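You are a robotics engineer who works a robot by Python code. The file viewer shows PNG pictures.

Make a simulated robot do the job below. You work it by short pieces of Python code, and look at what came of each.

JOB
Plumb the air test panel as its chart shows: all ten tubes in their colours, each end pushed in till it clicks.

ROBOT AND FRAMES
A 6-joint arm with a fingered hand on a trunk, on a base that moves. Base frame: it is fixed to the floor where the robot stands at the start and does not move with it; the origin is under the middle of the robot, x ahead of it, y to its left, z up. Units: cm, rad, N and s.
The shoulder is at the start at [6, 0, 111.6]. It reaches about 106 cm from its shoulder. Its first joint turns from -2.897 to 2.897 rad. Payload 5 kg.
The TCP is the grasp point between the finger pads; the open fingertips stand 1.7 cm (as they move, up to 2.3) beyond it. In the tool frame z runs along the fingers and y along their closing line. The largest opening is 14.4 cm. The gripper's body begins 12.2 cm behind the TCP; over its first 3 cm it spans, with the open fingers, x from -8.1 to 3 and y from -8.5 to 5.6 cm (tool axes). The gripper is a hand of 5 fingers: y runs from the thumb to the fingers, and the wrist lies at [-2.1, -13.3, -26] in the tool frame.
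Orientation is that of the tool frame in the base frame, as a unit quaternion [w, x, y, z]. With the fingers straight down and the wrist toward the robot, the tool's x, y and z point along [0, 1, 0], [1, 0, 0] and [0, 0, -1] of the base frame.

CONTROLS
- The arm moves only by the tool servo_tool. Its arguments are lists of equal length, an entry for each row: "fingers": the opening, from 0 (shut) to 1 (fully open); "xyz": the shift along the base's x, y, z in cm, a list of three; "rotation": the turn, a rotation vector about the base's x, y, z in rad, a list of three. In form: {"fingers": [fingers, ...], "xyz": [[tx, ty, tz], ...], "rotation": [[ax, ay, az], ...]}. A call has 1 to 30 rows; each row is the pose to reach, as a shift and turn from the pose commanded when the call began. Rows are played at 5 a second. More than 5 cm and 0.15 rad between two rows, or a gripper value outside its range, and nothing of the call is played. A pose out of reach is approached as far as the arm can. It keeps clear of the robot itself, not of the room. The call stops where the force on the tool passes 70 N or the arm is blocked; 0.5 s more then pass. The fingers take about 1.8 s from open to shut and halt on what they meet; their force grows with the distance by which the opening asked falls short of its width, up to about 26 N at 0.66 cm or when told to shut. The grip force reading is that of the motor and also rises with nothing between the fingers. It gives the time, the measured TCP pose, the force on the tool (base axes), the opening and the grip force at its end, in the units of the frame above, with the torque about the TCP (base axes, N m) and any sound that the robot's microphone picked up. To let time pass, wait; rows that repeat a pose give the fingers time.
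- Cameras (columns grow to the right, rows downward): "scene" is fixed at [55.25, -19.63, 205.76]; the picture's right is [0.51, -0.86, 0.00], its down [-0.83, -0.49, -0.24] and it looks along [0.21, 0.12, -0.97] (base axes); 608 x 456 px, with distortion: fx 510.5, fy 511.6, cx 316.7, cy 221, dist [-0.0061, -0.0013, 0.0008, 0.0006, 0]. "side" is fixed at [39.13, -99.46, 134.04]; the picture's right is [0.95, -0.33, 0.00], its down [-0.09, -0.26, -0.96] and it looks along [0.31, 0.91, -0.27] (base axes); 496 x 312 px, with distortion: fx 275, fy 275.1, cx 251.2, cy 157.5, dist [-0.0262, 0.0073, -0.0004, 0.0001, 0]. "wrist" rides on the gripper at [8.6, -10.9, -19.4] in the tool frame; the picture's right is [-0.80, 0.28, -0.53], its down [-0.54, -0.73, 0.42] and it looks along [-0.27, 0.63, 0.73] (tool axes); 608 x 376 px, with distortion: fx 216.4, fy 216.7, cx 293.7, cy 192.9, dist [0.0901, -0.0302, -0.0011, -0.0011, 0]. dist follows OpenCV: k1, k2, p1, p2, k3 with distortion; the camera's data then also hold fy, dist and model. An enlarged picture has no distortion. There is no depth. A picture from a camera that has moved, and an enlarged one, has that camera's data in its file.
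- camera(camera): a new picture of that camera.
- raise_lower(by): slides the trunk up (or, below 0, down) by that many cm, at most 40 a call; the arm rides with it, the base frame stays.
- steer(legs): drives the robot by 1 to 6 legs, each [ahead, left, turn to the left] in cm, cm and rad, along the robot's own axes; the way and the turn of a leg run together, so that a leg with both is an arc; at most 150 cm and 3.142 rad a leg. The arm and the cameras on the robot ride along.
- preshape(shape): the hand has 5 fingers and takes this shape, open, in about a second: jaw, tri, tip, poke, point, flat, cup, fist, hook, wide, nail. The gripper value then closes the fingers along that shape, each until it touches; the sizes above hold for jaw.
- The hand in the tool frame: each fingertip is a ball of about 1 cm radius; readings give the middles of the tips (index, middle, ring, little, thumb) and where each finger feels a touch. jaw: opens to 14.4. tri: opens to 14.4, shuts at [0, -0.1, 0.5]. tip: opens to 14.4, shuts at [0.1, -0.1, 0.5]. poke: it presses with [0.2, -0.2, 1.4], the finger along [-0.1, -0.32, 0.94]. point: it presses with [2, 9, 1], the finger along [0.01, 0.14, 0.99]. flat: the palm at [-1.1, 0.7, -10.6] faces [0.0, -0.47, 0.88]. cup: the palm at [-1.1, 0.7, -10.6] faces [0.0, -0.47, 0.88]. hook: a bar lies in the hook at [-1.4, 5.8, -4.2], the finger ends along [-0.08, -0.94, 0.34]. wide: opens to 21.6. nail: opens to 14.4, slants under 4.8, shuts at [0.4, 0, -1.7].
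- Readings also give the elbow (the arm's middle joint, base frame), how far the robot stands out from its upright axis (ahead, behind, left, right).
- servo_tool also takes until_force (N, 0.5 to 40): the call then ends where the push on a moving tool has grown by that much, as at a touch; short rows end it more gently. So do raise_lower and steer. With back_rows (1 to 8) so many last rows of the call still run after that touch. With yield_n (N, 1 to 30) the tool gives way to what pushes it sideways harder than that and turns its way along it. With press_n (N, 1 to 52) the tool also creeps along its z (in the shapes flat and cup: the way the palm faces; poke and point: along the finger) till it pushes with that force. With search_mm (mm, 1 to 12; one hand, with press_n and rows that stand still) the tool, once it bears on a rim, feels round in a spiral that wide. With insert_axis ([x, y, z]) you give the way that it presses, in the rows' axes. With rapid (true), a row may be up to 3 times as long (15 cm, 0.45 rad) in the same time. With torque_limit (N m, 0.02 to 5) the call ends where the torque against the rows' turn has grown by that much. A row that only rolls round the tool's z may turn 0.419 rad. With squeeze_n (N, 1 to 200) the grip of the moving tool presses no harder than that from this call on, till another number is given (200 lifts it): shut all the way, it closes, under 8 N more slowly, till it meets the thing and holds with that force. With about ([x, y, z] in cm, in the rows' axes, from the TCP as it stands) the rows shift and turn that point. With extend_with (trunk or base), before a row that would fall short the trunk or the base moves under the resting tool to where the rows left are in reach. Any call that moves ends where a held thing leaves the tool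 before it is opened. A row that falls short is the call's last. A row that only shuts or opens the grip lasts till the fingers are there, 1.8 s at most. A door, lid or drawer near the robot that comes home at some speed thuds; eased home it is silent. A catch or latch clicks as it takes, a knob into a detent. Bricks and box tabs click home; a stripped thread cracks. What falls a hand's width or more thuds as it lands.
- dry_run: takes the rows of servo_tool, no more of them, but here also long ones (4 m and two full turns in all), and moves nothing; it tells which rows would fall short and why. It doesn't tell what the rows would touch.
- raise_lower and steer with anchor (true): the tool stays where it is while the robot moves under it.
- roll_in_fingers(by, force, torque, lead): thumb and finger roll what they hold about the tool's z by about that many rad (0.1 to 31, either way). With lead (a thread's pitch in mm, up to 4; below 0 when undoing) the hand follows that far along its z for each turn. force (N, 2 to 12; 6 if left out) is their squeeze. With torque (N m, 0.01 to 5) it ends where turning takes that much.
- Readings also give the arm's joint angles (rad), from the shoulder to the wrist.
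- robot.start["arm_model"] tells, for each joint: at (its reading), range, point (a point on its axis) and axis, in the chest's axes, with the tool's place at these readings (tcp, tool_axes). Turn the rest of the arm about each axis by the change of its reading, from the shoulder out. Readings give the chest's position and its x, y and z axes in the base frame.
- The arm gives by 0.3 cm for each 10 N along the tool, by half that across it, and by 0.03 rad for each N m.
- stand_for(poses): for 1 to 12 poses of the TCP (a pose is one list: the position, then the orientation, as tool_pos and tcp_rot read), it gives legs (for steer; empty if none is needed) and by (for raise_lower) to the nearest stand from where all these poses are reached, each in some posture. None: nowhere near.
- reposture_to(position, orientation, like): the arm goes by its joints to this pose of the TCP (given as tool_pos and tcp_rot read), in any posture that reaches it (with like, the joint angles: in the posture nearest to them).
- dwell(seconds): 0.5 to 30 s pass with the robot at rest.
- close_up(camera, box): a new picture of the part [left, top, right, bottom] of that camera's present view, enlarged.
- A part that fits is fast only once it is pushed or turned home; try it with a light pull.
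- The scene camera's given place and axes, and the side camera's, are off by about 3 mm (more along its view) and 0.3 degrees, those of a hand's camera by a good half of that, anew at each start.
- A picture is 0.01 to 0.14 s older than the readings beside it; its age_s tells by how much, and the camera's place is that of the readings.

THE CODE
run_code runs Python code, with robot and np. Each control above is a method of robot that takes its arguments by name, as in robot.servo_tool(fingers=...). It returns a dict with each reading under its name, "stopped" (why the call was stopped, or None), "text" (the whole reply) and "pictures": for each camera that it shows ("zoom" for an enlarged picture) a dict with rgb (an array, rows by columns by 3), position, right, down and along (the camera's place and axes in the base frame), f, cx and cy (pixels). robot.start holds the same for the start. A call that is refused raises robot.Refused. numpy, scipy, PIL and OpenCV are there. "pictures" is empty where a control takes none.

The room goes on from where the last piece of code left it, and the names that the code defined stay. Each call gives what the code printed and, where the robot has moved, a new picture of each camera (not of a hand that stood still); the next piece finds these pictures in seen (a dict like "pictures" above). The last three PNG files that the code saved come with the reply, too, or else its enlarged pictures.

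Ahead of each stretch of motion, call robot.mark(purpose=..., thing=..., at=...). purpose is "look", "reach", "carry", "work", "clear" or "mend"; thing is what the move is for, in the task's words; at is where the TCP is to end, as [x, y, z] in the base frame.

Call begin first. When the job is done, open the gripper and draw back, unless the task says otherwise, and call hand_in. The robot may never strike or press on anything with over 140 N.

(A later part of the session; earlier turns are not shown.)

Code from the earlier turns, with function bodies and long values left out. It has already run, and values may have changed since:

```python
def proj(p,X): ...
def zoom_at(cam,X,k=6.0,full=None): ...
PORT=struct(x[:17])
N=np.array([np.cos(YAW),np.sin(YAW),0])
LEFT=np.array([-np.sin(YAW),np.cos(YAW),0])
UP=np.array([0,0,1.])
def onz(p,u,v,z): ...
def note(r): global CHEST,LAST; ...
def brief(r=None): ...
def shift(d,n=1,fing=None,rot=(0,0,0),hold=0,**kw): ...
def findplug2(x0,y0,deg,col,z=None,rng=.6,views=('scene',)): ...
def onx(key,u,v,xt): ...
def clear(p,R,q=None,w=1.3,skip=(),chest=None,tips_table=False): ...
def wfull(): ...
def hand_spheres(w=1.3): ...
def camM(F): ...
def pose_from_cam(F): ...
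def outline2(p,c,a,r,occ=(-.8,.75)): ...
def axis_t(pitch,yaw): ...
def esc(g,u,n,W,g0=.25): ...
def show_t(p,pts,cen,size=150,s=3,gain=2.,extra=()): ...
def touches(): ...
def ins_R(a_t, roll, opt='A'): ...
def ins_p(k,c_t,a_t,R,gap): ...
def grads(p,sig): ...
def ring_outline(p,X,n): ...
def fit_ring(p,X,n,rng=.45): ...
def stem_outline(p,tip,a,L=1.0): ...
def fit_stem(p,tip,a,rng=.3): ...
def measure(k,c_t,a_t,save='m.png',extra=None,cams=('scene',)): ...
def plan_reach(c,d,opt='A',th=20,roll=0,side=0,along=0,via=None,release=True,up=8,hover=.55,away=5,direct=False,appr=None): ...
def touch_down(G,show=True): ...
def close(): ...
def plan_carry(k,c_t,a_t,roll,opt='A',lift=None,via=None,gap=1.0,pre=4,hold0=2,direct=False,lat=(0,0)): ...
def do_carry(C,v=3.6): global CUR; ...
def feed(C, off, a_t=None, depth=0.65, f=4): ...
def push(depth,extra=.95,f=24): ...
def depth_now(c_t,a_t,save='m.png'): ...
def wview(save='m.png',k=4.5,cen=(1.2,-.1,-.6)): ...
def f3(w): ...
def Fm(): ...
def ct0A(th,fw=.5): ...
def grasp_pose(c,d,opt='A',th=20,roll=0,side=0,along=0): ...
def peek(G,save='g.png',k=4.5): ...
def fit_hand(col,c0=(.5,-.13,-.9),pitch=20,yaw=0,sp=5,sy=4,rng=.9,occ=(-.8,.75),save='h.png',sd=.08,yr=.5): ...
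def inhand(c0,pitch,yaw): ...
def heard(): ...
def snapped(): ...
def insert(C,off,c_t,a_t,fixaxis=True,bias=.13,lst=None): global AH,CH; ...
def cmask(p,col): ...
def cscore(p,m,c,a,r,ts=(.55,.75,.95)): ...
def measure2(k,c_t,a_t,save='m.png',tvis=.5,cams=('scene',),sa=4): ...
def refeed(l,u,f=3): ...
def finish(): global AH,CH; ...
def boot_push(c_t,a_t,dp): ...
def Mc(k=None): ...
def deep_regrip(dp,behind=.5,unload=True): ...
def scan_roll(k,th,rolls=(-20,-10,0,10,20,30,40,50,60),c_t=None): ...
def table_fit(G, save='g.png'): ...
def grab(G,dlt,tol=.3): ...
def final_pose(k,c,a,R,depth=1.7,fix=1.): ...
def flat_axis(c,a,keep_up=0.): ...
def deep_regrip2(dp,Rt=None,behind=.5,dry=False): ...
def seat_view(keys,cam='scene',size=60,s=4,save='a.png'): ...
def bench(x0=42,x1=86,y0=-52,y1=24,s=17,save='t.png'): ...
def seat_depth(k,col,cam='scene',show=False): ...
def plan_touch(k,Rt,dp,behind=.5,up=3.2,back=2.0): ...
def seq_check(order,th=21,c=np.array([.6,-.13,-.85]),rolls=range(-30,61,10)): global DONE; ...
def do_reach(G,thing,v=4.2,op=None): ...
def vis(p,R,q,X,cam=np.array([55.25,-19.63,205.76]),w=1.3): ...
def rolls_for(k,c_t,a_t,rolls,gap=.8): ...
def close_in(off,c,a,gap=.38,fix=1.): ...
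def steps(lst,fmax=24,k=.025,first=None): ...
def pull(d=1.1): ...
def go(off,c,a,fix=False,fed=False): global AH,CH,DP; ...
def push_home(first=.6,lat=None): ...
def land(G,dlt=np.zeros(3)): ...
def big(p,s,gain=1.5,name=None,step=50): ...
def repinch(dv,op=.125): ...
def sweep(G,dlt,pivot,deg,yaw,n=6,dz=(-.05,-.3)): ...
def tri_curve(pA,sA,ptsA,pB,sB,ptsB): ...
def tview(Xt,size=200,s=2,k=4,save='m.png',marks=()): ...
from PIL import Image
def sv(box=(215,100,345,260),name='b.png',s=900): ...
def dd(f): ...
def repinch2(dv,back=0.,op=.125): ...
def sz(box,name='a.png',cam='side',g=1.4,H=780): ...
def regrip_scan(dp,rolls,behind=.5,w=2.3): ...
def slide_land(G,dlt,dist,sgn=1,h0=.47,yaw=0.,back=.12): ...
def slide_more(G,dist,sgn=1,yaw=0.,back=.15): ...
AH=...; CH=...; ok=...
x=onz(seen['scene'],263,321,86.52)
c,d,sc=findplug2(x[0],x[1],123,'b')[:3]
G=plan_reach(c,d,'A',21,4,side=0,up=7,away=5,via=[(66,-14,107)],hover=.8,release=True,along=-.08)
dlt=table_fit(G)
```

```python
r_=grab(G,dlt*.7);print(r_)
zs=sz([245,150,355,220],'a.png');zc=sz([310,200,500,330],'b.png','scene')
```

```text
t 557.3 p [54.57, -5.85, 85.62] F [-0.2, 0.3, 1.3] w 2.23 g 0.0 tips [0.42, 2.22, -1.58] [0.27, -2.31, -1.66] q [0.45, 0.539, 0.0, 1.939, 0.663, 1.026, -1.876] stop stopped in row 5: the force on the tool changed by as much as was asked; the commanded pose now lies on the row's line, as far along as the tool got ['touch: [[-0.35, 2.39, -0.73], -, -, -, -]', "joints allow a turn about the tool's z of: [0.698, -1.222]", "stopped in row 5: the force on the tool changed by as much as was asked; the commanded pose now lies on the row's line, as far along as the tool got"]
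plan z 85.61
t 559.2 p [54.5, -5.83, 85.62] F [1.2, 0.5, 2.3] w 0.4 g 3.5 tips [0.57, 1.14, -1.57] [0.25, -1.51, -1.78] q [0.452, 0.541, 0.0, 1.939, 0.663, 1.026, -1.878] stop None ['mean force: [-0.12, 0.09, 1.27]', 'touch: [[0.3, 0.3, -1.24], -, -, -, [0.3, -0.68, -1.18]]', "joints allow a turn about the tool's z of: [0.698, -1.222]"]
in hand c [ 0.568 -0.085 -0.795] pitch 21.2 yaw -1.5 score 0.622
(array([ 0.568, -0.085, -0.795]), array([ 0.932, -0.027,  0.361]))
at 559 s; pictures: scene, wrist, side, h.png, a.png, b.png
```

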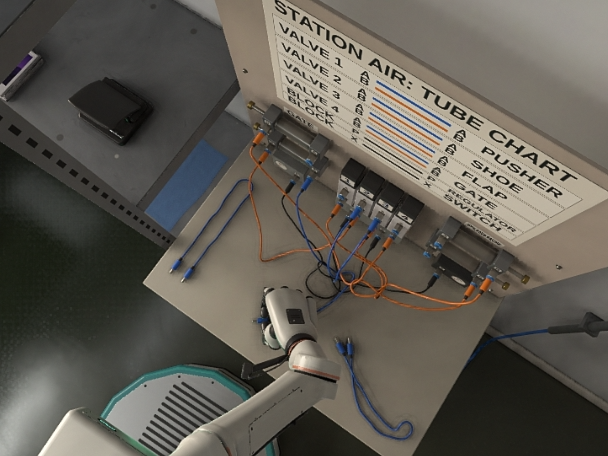

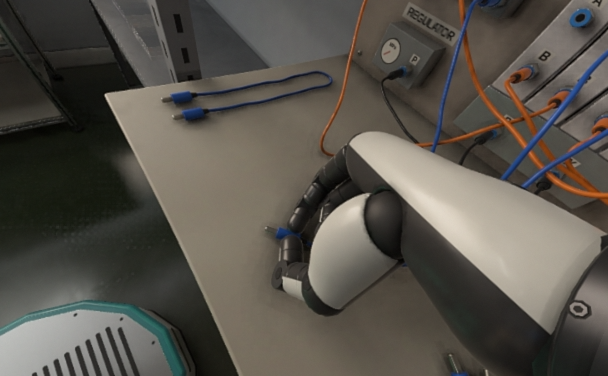

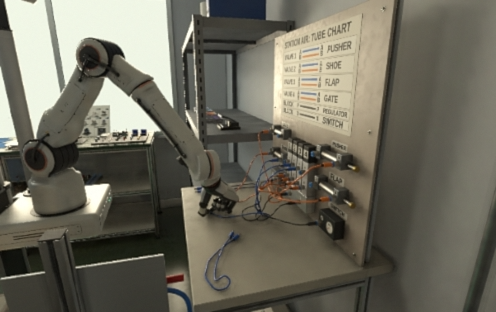

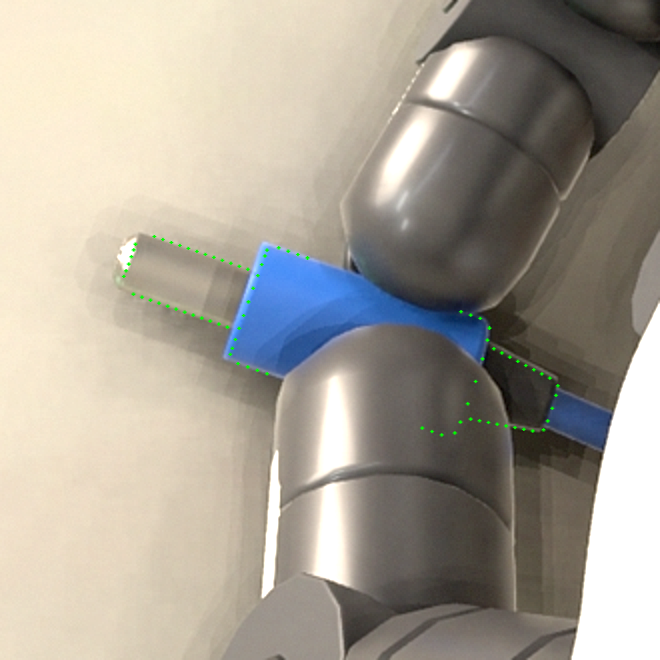

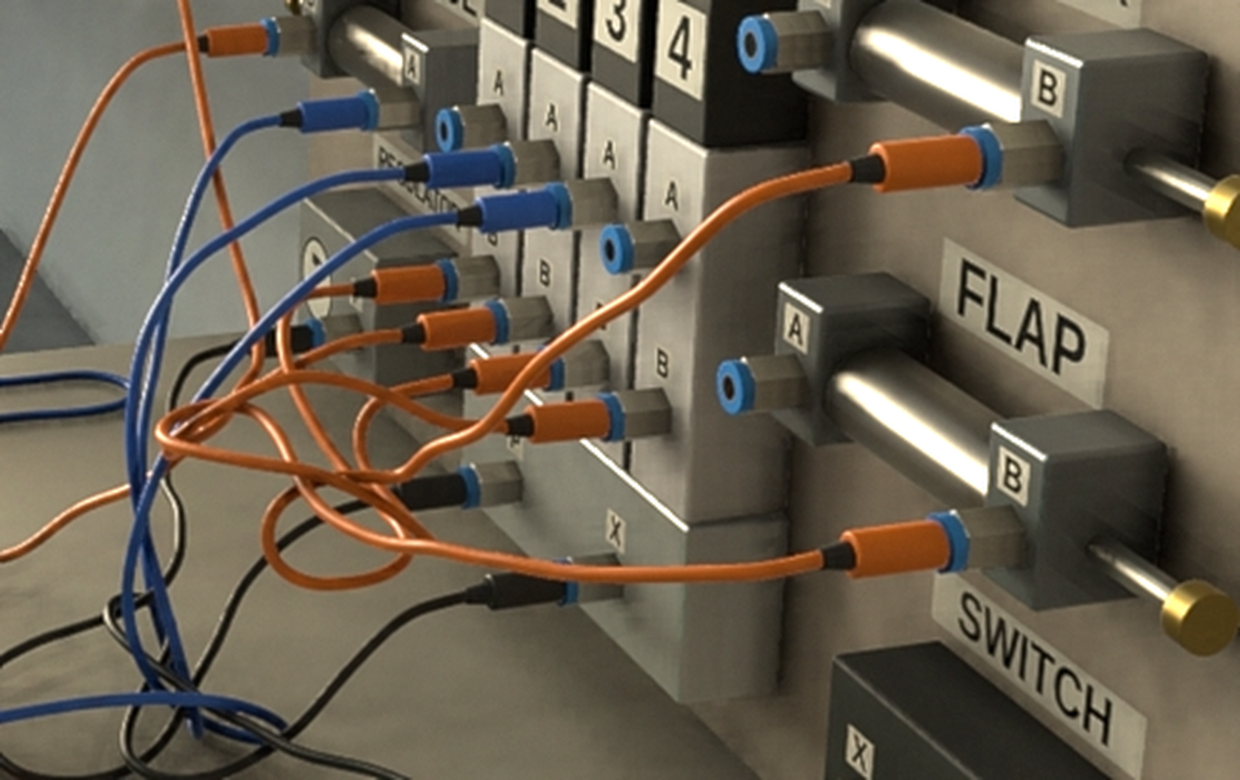

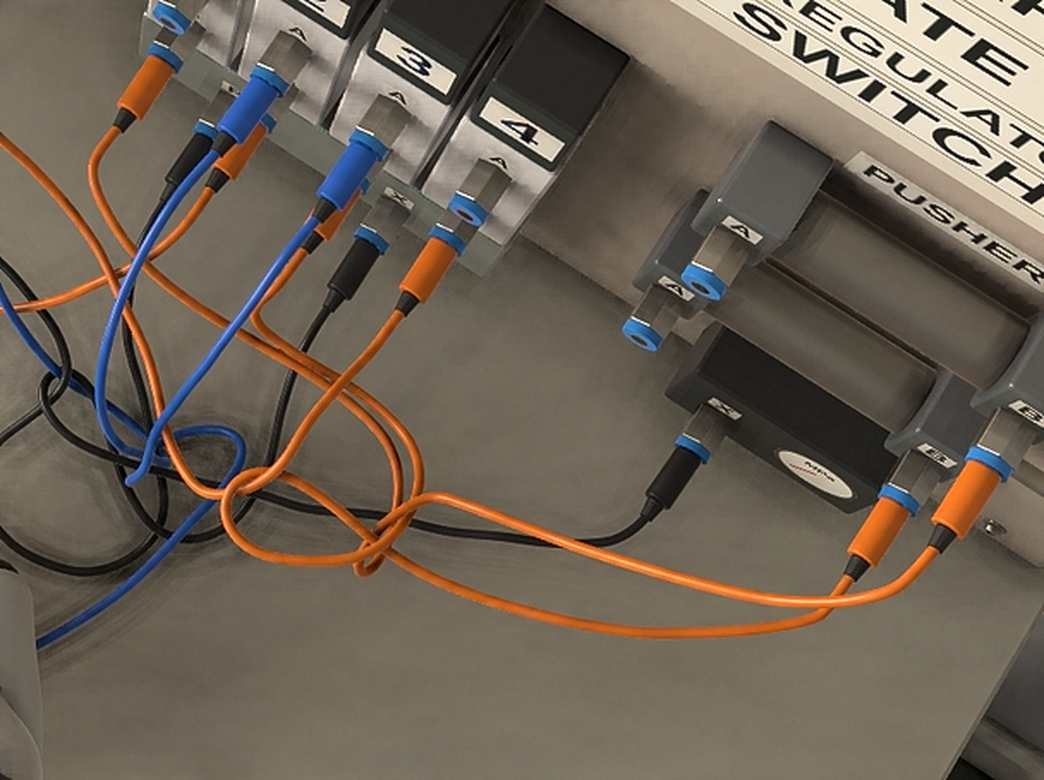

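```python
c_t,a_t=r_
a_p=axis_t(21,1.0)
rolls_for('FA',c_t,a_p,(5,10,15))
C=plan_carry('FA',c_t+[.1,-.06,.04],a_p,10,lift=(.5,-.8,5),via=[(59,-14,100),(66,-23,108.5),(74.5,-27,109)],gap=.9,pre=1.8,lat=(0,2.2))
do_carry(C)
c_t,a_t=inhand(c_t+[.1,-.06,.04],21,1)
off,c2,a2=measure2('FA',c_t,a_t,tvis=.3)
```

```text
5 (2.02, '4A', 2) (2.02, '4A', 2) vis (1.7, 21) (2.6, 21) [ 0.27  0.74  1.14 -0.91  1.05  1.51]
10 (2.35, 'cyl-1102a', 0) (2.37, '4A', 2) vis (1.4, 23) (2.2, 23) [ 0.3   0.75  1.1  -0.78  1.06  1.42]
15 (2.35, 'cyl-1102a', 0) (2.76, '4A', 2) vis (0.8, 23) (1.6, 28) [ 0.33  0.77  1.06 -0.66  1.09  1.32]
{'ok': True, 'L': np.float64(49.0), 'rot': 2.28, 'margin': np.float64(0.63), 'j6min': np.float64(1.0), 'j4min': np.float64(1.25), 'clear': (2.04, 'table', 2), 'at': 0.0, 'q': array([ 0.31,  0.67,  1.25, -0.78,  1.  ,  1.46])}
seated (2.46, 'cyl-1102a', 0)
t 564.5 p [78.94, -29.07, 101.38] F [-0.6, -0.4, 0.8] w 0.06 g 12.0 tips [0.63, 0.89, -1.55] [0.27, -1.46, -1.68] q [0.309, 0.661, 0.0, 1.251, -0.777, 0.993, 1.45] stop None ['touch: [[0.42, 0.22, -1.1], -, -, -, [0.0, -0.72, -0.97]]', "joints allow a turn about the tool's z of: [0.698, -0.698]"]
in hand c [ 0.707 -0.145 -0.708] pitch 21.5 yaw 1.4 score 0.581
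tip-port wrist only [-0.79 -0.08 -0.29] joint [-0.8  -0.03 -0.15] axis deg (left,up) [-0.02 -0.44] was [ 0.1  -0.74] c [ 0.74 -0.21 -0.81] score 1.26
at 564 s; pictures: scene, wrist, side, m.png
```

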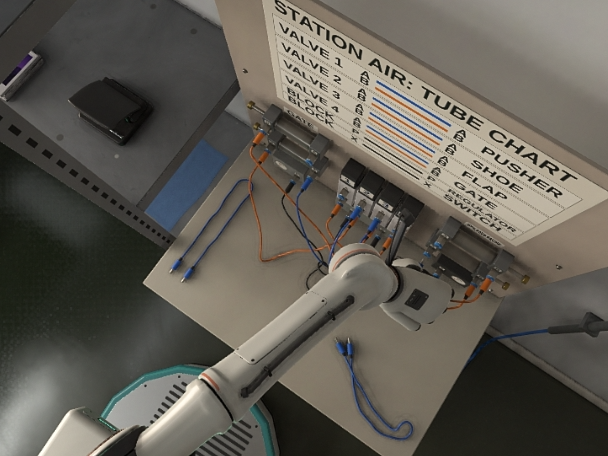

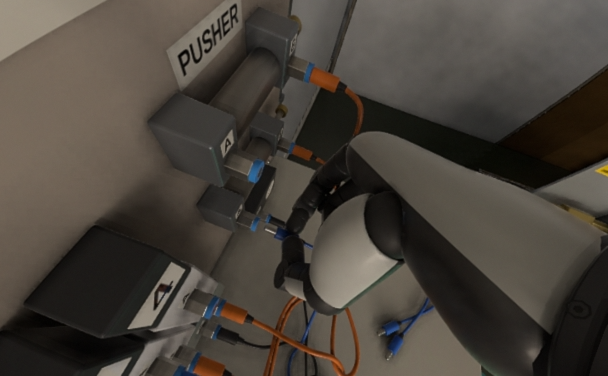

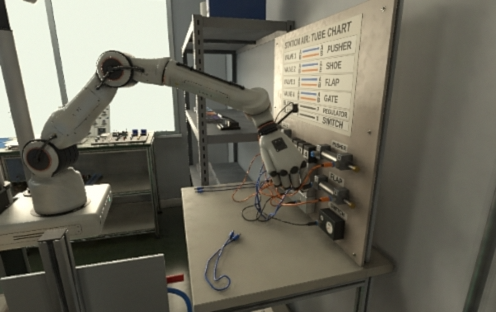

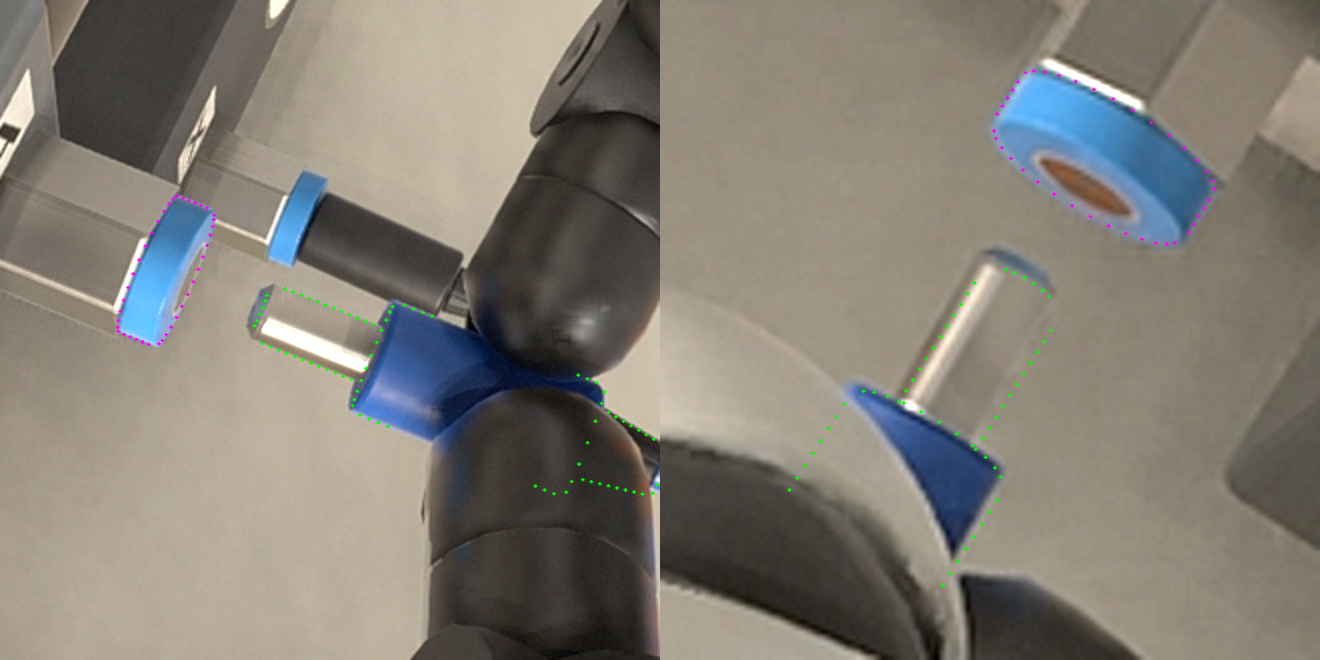

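```python
o=N*-.79+LEFT*-.01+UP*-.11
go(o,c2,a2)
```

```text
t 566.3 p [79.7, -29.03, 101.41] F [0.7, -0.5, 0.0] w 0.0 g 16.9 tips [0.49, 0.91, -1.56] [0.06, -1.46, -1.71] q [0.304, 0.686, 0.0, 1.211, -0.777, 1.011, 1.44] stop stopped in row 6: the force on the tool changed by as much as was asked; the commanded pose now lies on the row's line, as far along as the tool got ['touch: [[0.3, 0.31, -0.99], -, -, -, [0.05, -0.74, -0.89]]', "joints allow a turn about the tool's z of: [0.698, -0.698]", "stopped in row 6: the force on the tool changed by as much as was asked; the commanded pose now lies on the row's line, as far along as the tool got"]
in hand c [ 0.686 -0.207 -0.802] pitch 22.1 yaw 0.9 score 0.572
tip-port (N,left,up): by pose [-0.12  0.19 -0.23] wrist [-0.01  0.05 -0.17] view [ 0.09 -0.3  -0.95] ring 0.72
both [-0.01  0.05 -0.17] axis [ 0.72 -1.22]
NOT ENTERED
at 566 s; pictures: scene, wrist, side, m.png
```

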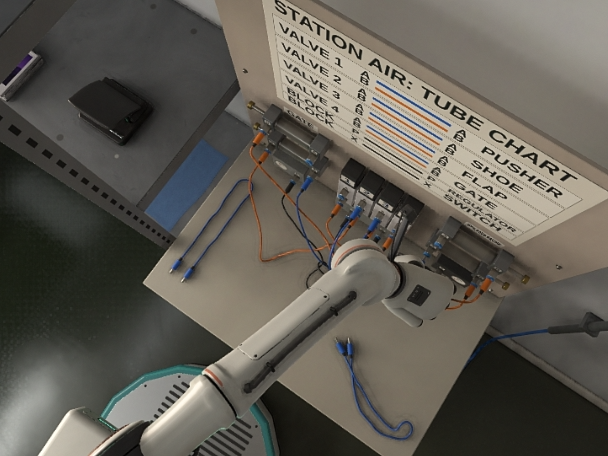

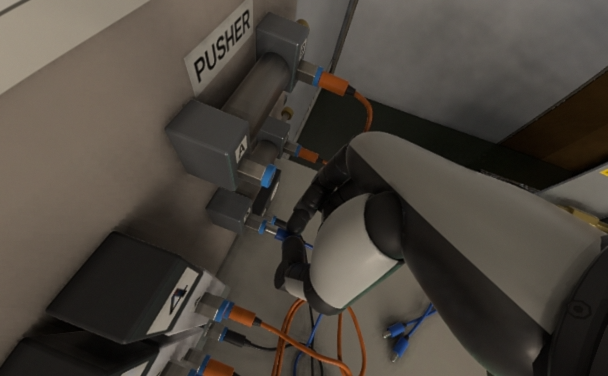

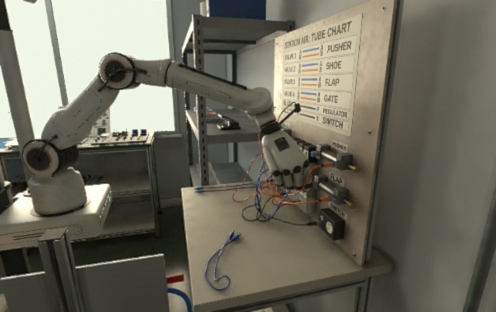

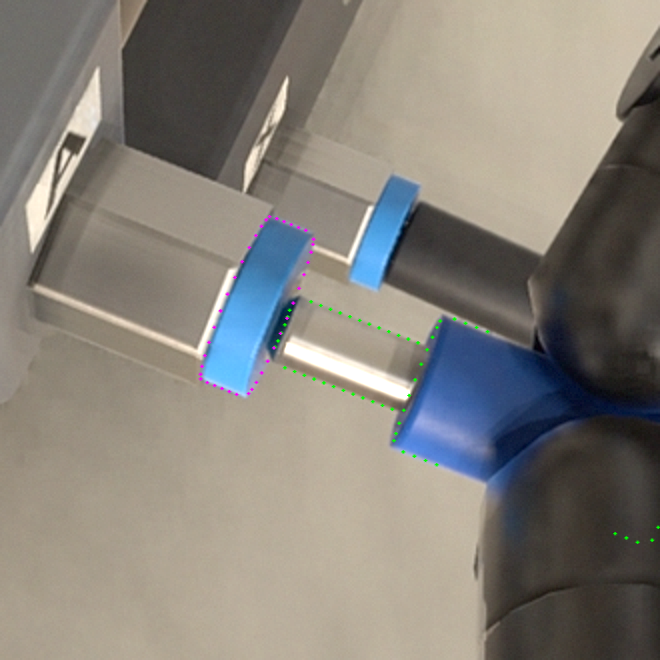

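```python
off,c2,a2=measure2('FA',CH,AH,tvis=.3);dd(refeed);seat_view(['FA'],size=50,s=8)
```

```text
tip-port wrist only [-0.02  0.04 -0.17] joint [-0.02  0.03 -0.18] axis deg (left,up) [-0.06 -0.15] was [ 0.72 -1.22] c [ 0.66 -0.22 -0.75] score 1.33
refeed 
 LEFT l * UP u * + =>cor 
 cor 0.6 * N 0.15 * - cor N 0.05 * - cor N 0.2 * + cor N 0.45 * + cor N 0.7 * + build_list5 =>rows 
 note robot servo_tool 0 build_list1 5 * rows get_iter r_ build_list0 get_iter for_iter =>('r_', 'r_') tolist call0 list_appen jump_backw end_for =>r_ build_list0 (0, 0, 0) list_exten build_list1 5 * f ('fingers', 'xyz', 'rotation', 'until_force') call4 call1 brief call0 return_con =>r_ reraise
at 566 s; pictures: m.png, a.png
```

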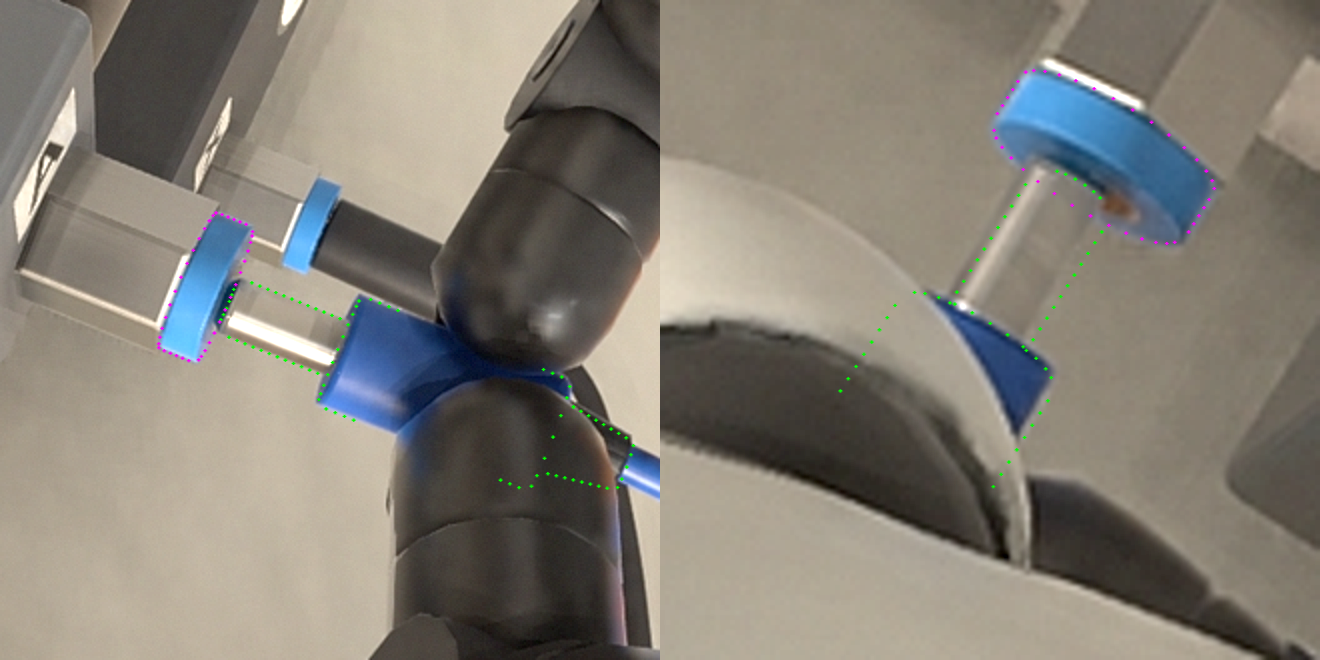

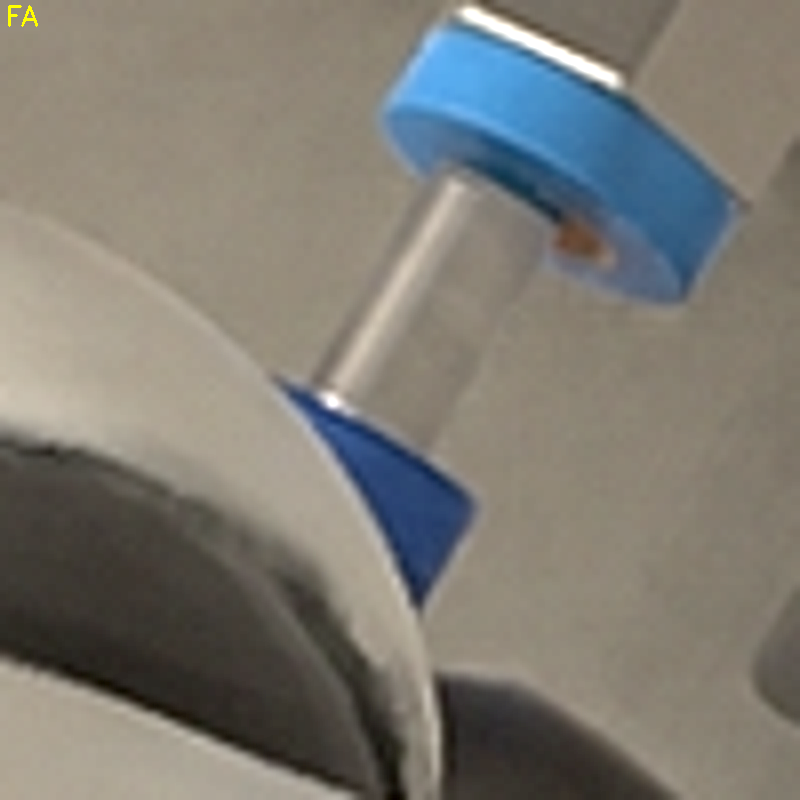

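```python
refeed(-.11,.08,f=3.5)
dp,CH,AH,_=depth_now(c2,a2)
```

```text
t 567.6 p [79.79, -29.38, 101.6] F [-0.2, -0.2, 0.4] w 0.0 g 17.2 tips [0.49, 0.91, -1.56] [0.06, -1.46, -1.71] q [0.307, 0.688, 0.0, 1.204, -0.775, 1.014, 1.433] stop stopped in row 4: the force on the tool changed by as much as was asked; the commanded pose now lies on the row's line, as far along as the tool got ['touch: [[0.23, 0.37, -0.99], -, -, -, [-0.01, -0.68, -0.91]]', "joints allow a turn about the tool's z of: [0.698, -0.698]", "stopped in row 4: the force on the tool changed by as much as was asked; the commanded pose now lies on the row's line, as far along as the tool got"]
in hand c [ 0.633 -0.222 -0.737] pitch 22.1 yaw 0.9 score 0.603
tip-port (N,left,up): by pose [-0.04 -0.12 -0.11] wrist [-0.02 -0.14 -0.11] view [ 0.09 -0.29 -0.95] ring 0.71
both [-0.02 -0.14 -0.11] axis [ 0.72 -1.21]
at 568 s; pictures: scene, wrist, side, m.png
```

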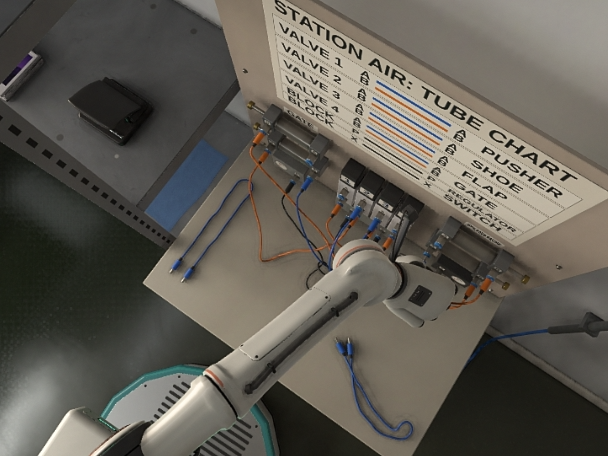

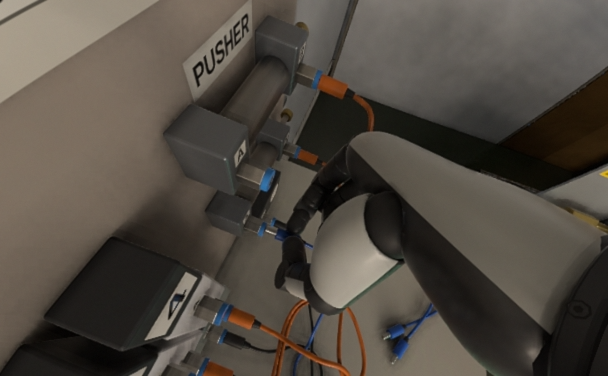

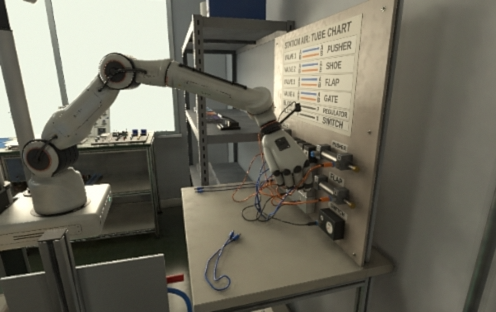

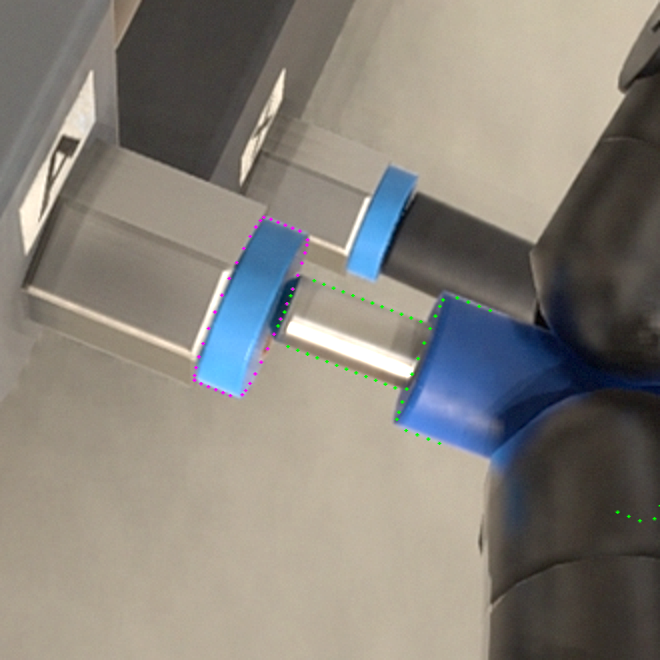

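```python
off,c2,a2=measure2('FA',CH,AH,tvis=.3);seat_view(['FA'],size=50,s=8)
z=zoom_at('side',PORT['FA']-N*1.0,6.0);u,v=proj(z,PORT['FA']-N*.8)[:2];print(u,v)
im=z['rgb'][int(v)-35:int(v)+35,int(u)-50:int(u)+50];Image.fromarray(np.clip(im*1.6,0,255).astype(np.uint8)).resize((1000,700),Image.BICUBIC).save('b.png')
```

```text
tip-port wrist only [-0.02 -0.15 -0.1 ] joint [-0.01 -0.15 -0.11] axis deg (left,up) [ 0.79 -1.25] was [ 0.72 -1.21] c [ 0.64 -0.22 -0.73] score 1.28
246.70832439471155 153.95557850714053
at 568 s; pictures: m.png, a.png, b.png
```

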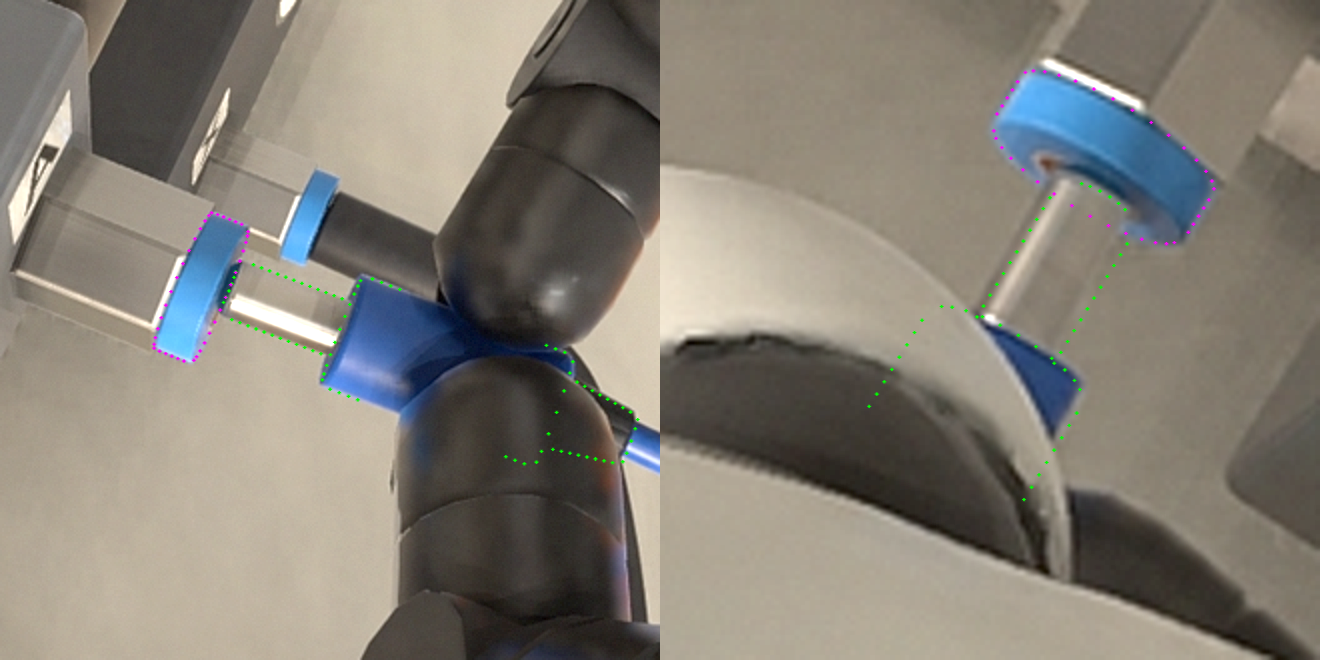

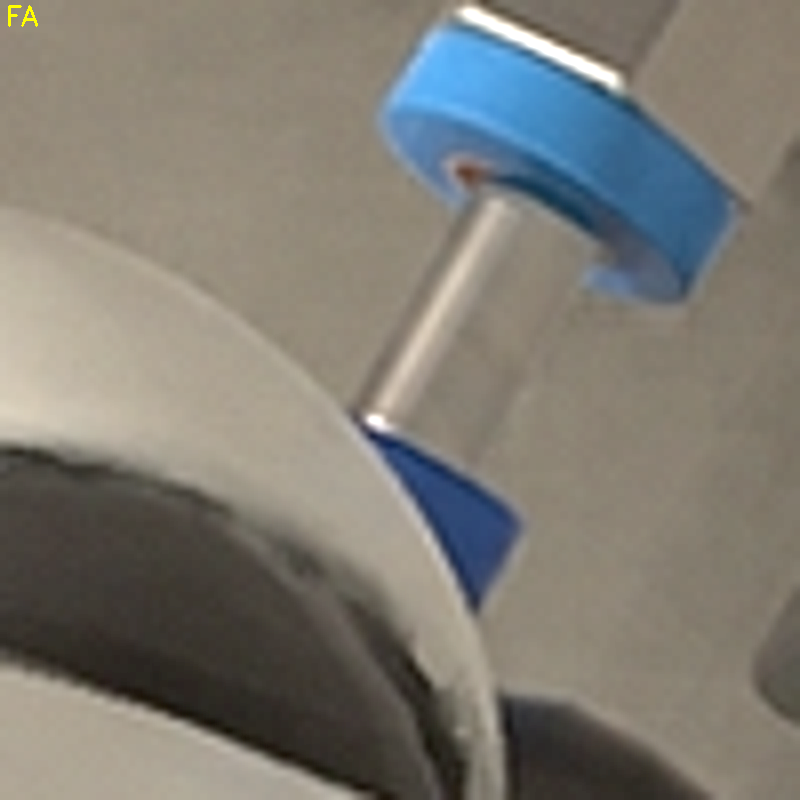

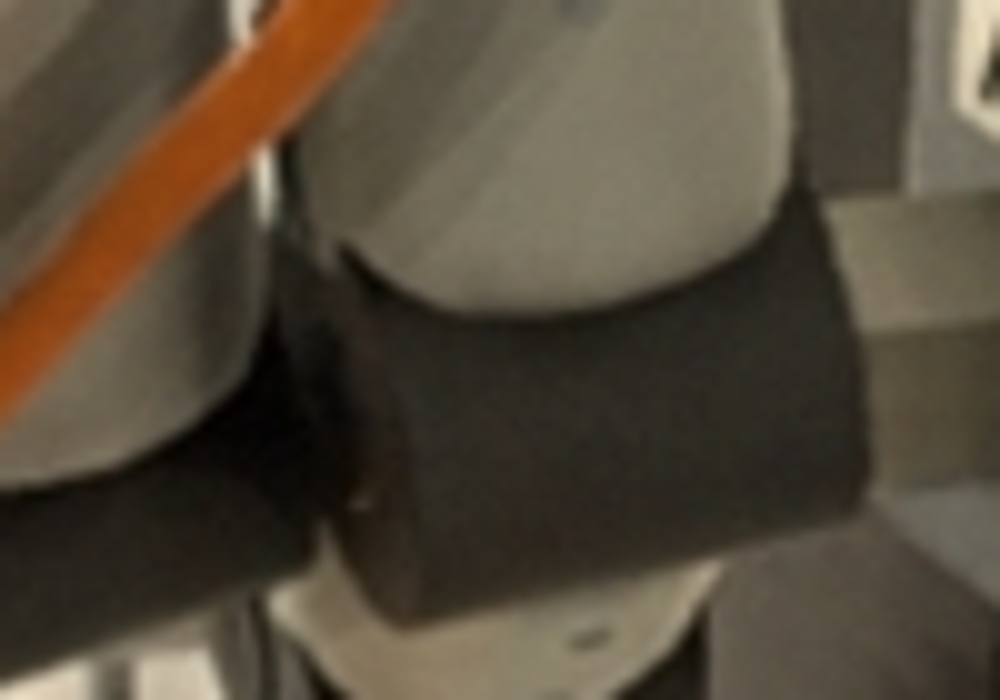

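```python
shift(LEFT*.08+UP*-.03-N*.04,n=1,hold=1);brief()
off,c2,a2=measure2('FA',CH,AH,tvis=.3);seat_view(['FA'],size=50,s=8)
```

```text
t 568.2 p [79.75, -29.26, 101.55] F [-0.9, 0.6, -0.5] w 0.0 g 12.0 tips [0.49, 0.91, -1.56] [0.06, -1.46, -1.71] q [0.307, 0.682, 0.0, 1.211, -0.775, 1.011, 1.436] stop None ['touch: [[0.28, 0.3, -1.02], -, -, -, [0.0, -0.73, -0.93]]', "joints allow a turn about the tool's z of: [0.698, -0.698]"]
tip-port wrist only [-0.12 -0.07 -0.15] joint [-0.1  -0.01 -0.12] axis deg (left,up) [ 1.5  -0.88] was [ 0.72 -1.21] c [ 0.66 -0.25 -0.73] score 1.26
at 568 s; pictures: scene, wrist, side, m.png, a.png
```

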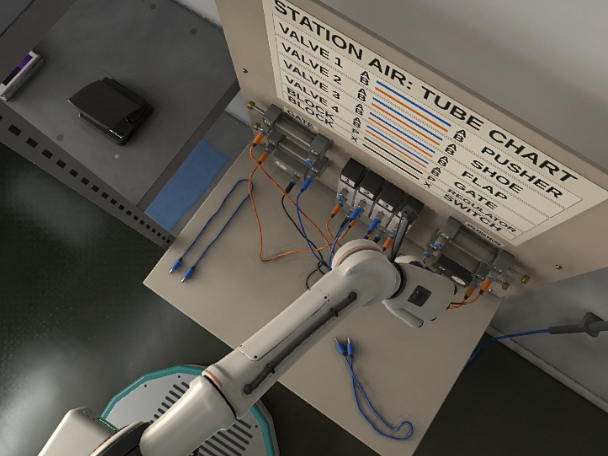

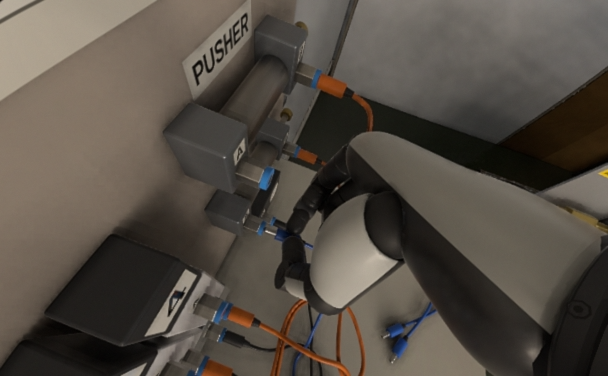

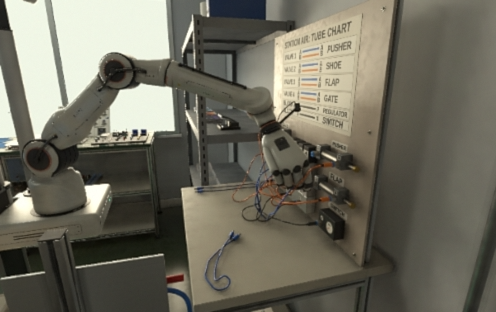

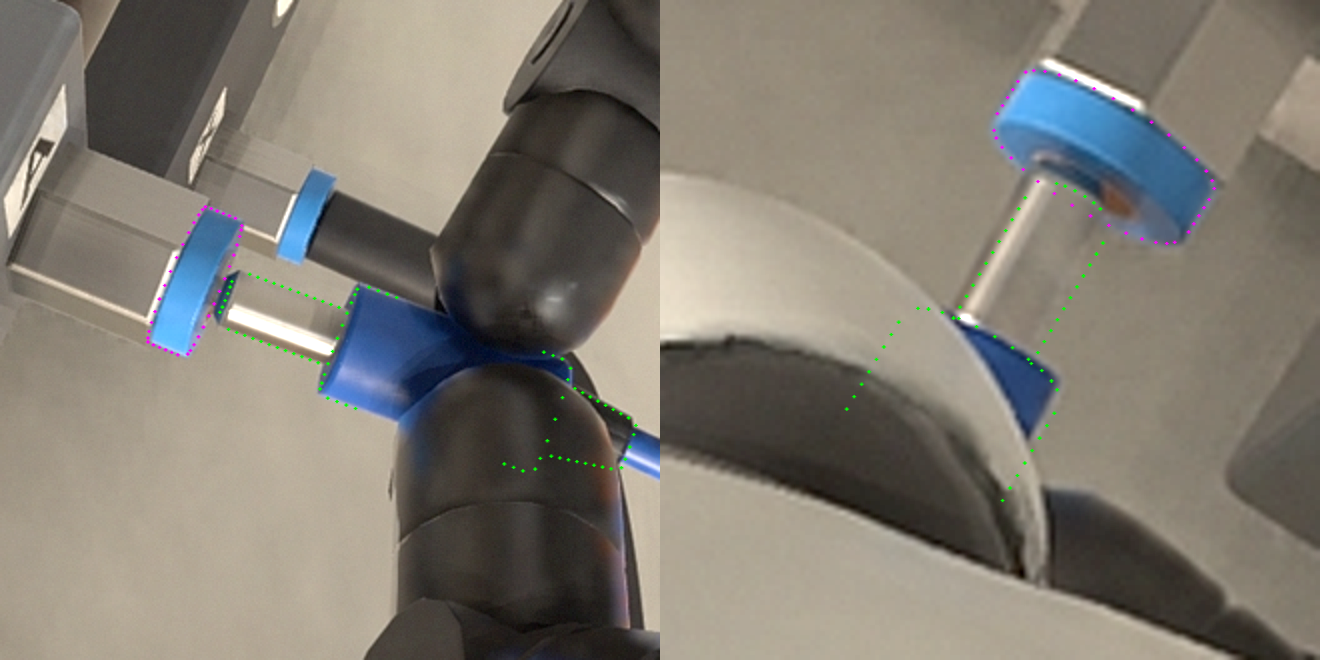

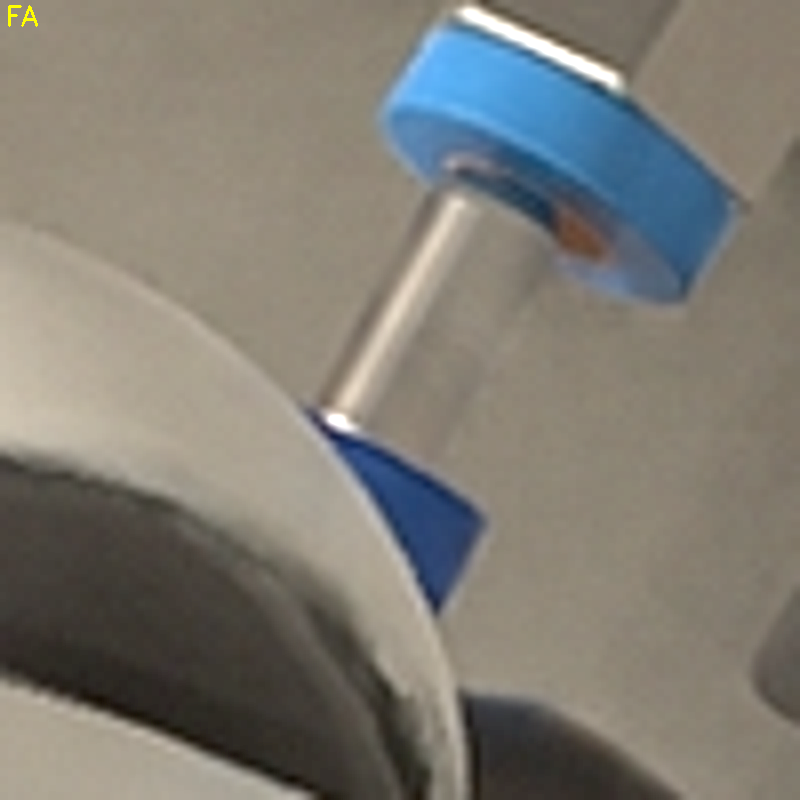

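```python
cor=LEFT*-.03+UP*-.02
rows=[cor+N*s for s in (.1,.28,.46,.64)]
note(robot.servo_tool(fingers=[0]*4,xyz=[r.tolist() for r in rows],rotation=[[0,0,0]]*4,until_force=3.5));brief()
dp,CH,AH,_=depth_now(c2+[0,0,-.08],a2);seat_view(['FA'],size=50,s=6)
```

```text
t 569.4 p [79.89, -29.19, 101.64] F [-0.1, -0.4, 0.1] w 0.0 g 15.0 tips [0.49, 0.91, -1.56] [0.06, -1.46, -1.71] q [0.307, 0.688, 0.0, 1.206, -0.775, 1.012, 1.435] stop stopped in row 3: the force on the tool changed by as much as was asked; the commanded pose now lies on the row's line, as far along as the tool got ['touch: [[0.19, 0.23, -0.94], -, -, -, [-0.01, -0.78, -0.87]]', "joints allow a turn about the tool's z of: [0.698, -0.698]", "stopped in row 3: the force on the tool changed by as much as was asked; the commanded pose now lies on the row's line, as far along as the tool got"]
in hand c [ 0.654 -0.262 -0.774] pitch 22.1 yaw 0.8 score 0.599
tip-port (N,left,up): by pose [ 0.06  0.11 -0.02] wrist [-0.02 -0.01  0.01] view [ 0.09 -0.29 -0.95] ring 0.73
both [-0.02 -0.01  0.01] axis [ 0.76 -1.19]
at 569 s; pictures: scene, wrist, side, m.png, a.png
```

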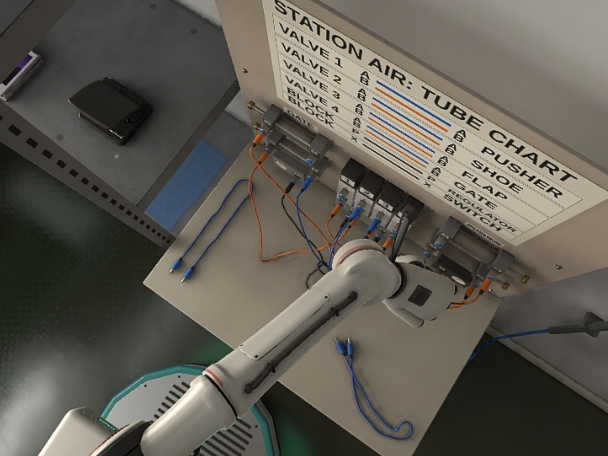

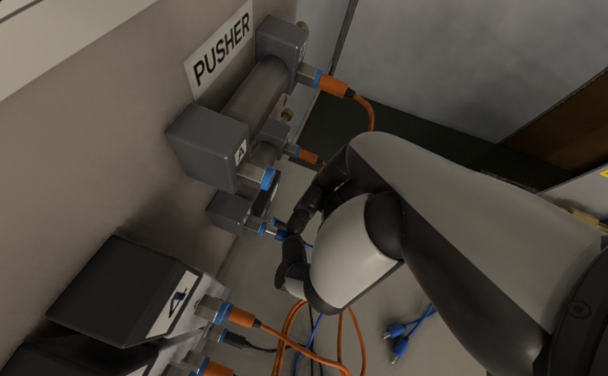

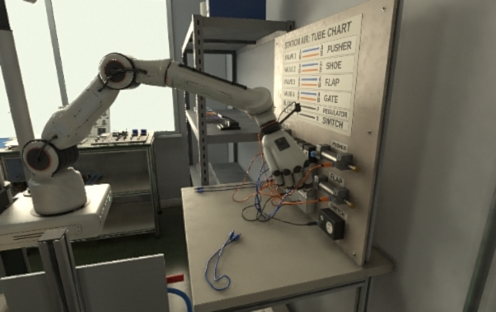

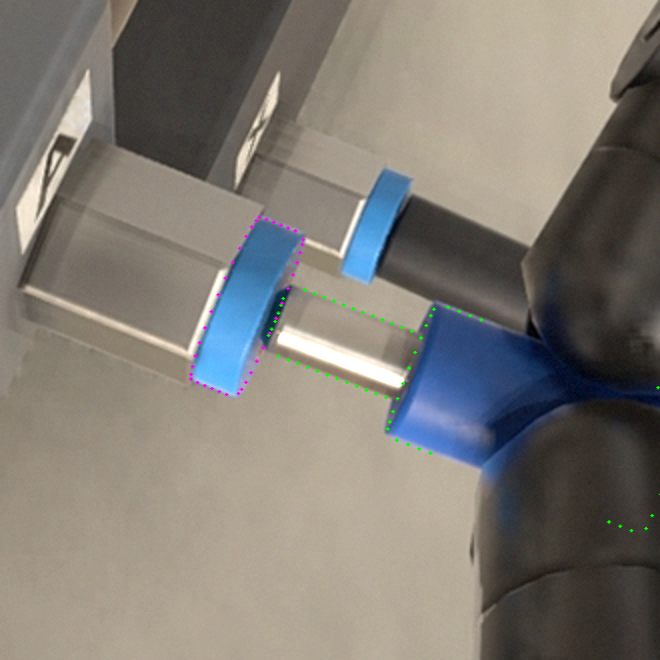

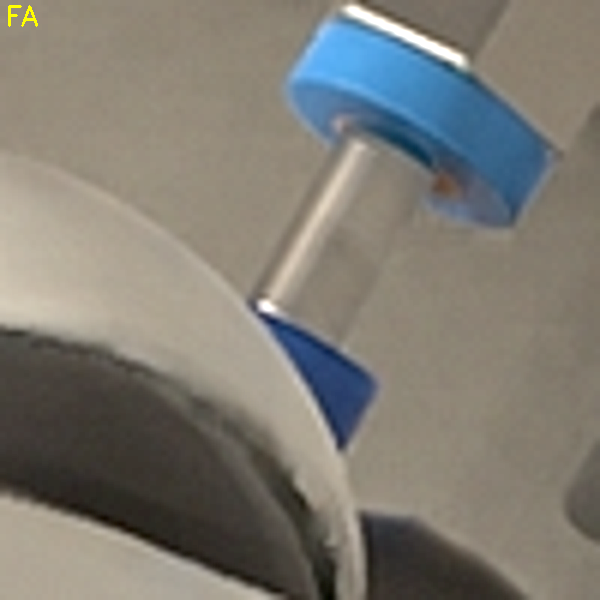

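```python
refeed(-.04,-.2,f=3.5)
dp,CH,AH,_=depth_now(c2+[0,0,-.15],a2);seat_view(['FA'],size=50,s=6)
```

```text
t 571.0 p [80.07, -29.37, 101.25] F [-1.9, -1.5, -0.3] w 0.0 g 17.8 tips [0.68, 0.91, -1.46] [0.17, -1.39, -1.7] q [0.307, 0.698, 0.0, 1.194, -0.775, 1.016, 1.435] stop stopped in row 5: the force on the tool changed by as much as was asked; the commanded pose now lies on the row's line, as far along as the tool got ['touch: [[0.39, 0.23, -0.82], -, -, -, [0.2, -0.62, -0.8]]', "joints allow a turn about the tool's z of: [0.524, -0.698]", "stopped in row 5: the force on the tool changed by as much as was asked; the commanded pose now lies on the row's line, as far along as the tool got"]
in hand c [ 0.813 -0.267 -0.782] pitch 23.4 yaw -0.4 score 0.52
tip-port (N,left,up): by pose [ 0.39 -0.01 -0.4 ] wrist [ 0.35 -0.13 -0.36] view [ 0.08 -0.29 -0.95] ring 0.69
both [ 0.35 -0.13 -0.36] axis [ 2.08 -2.33]
at 571 s; pictures: scene, wrist, side, m.png, a.png
```

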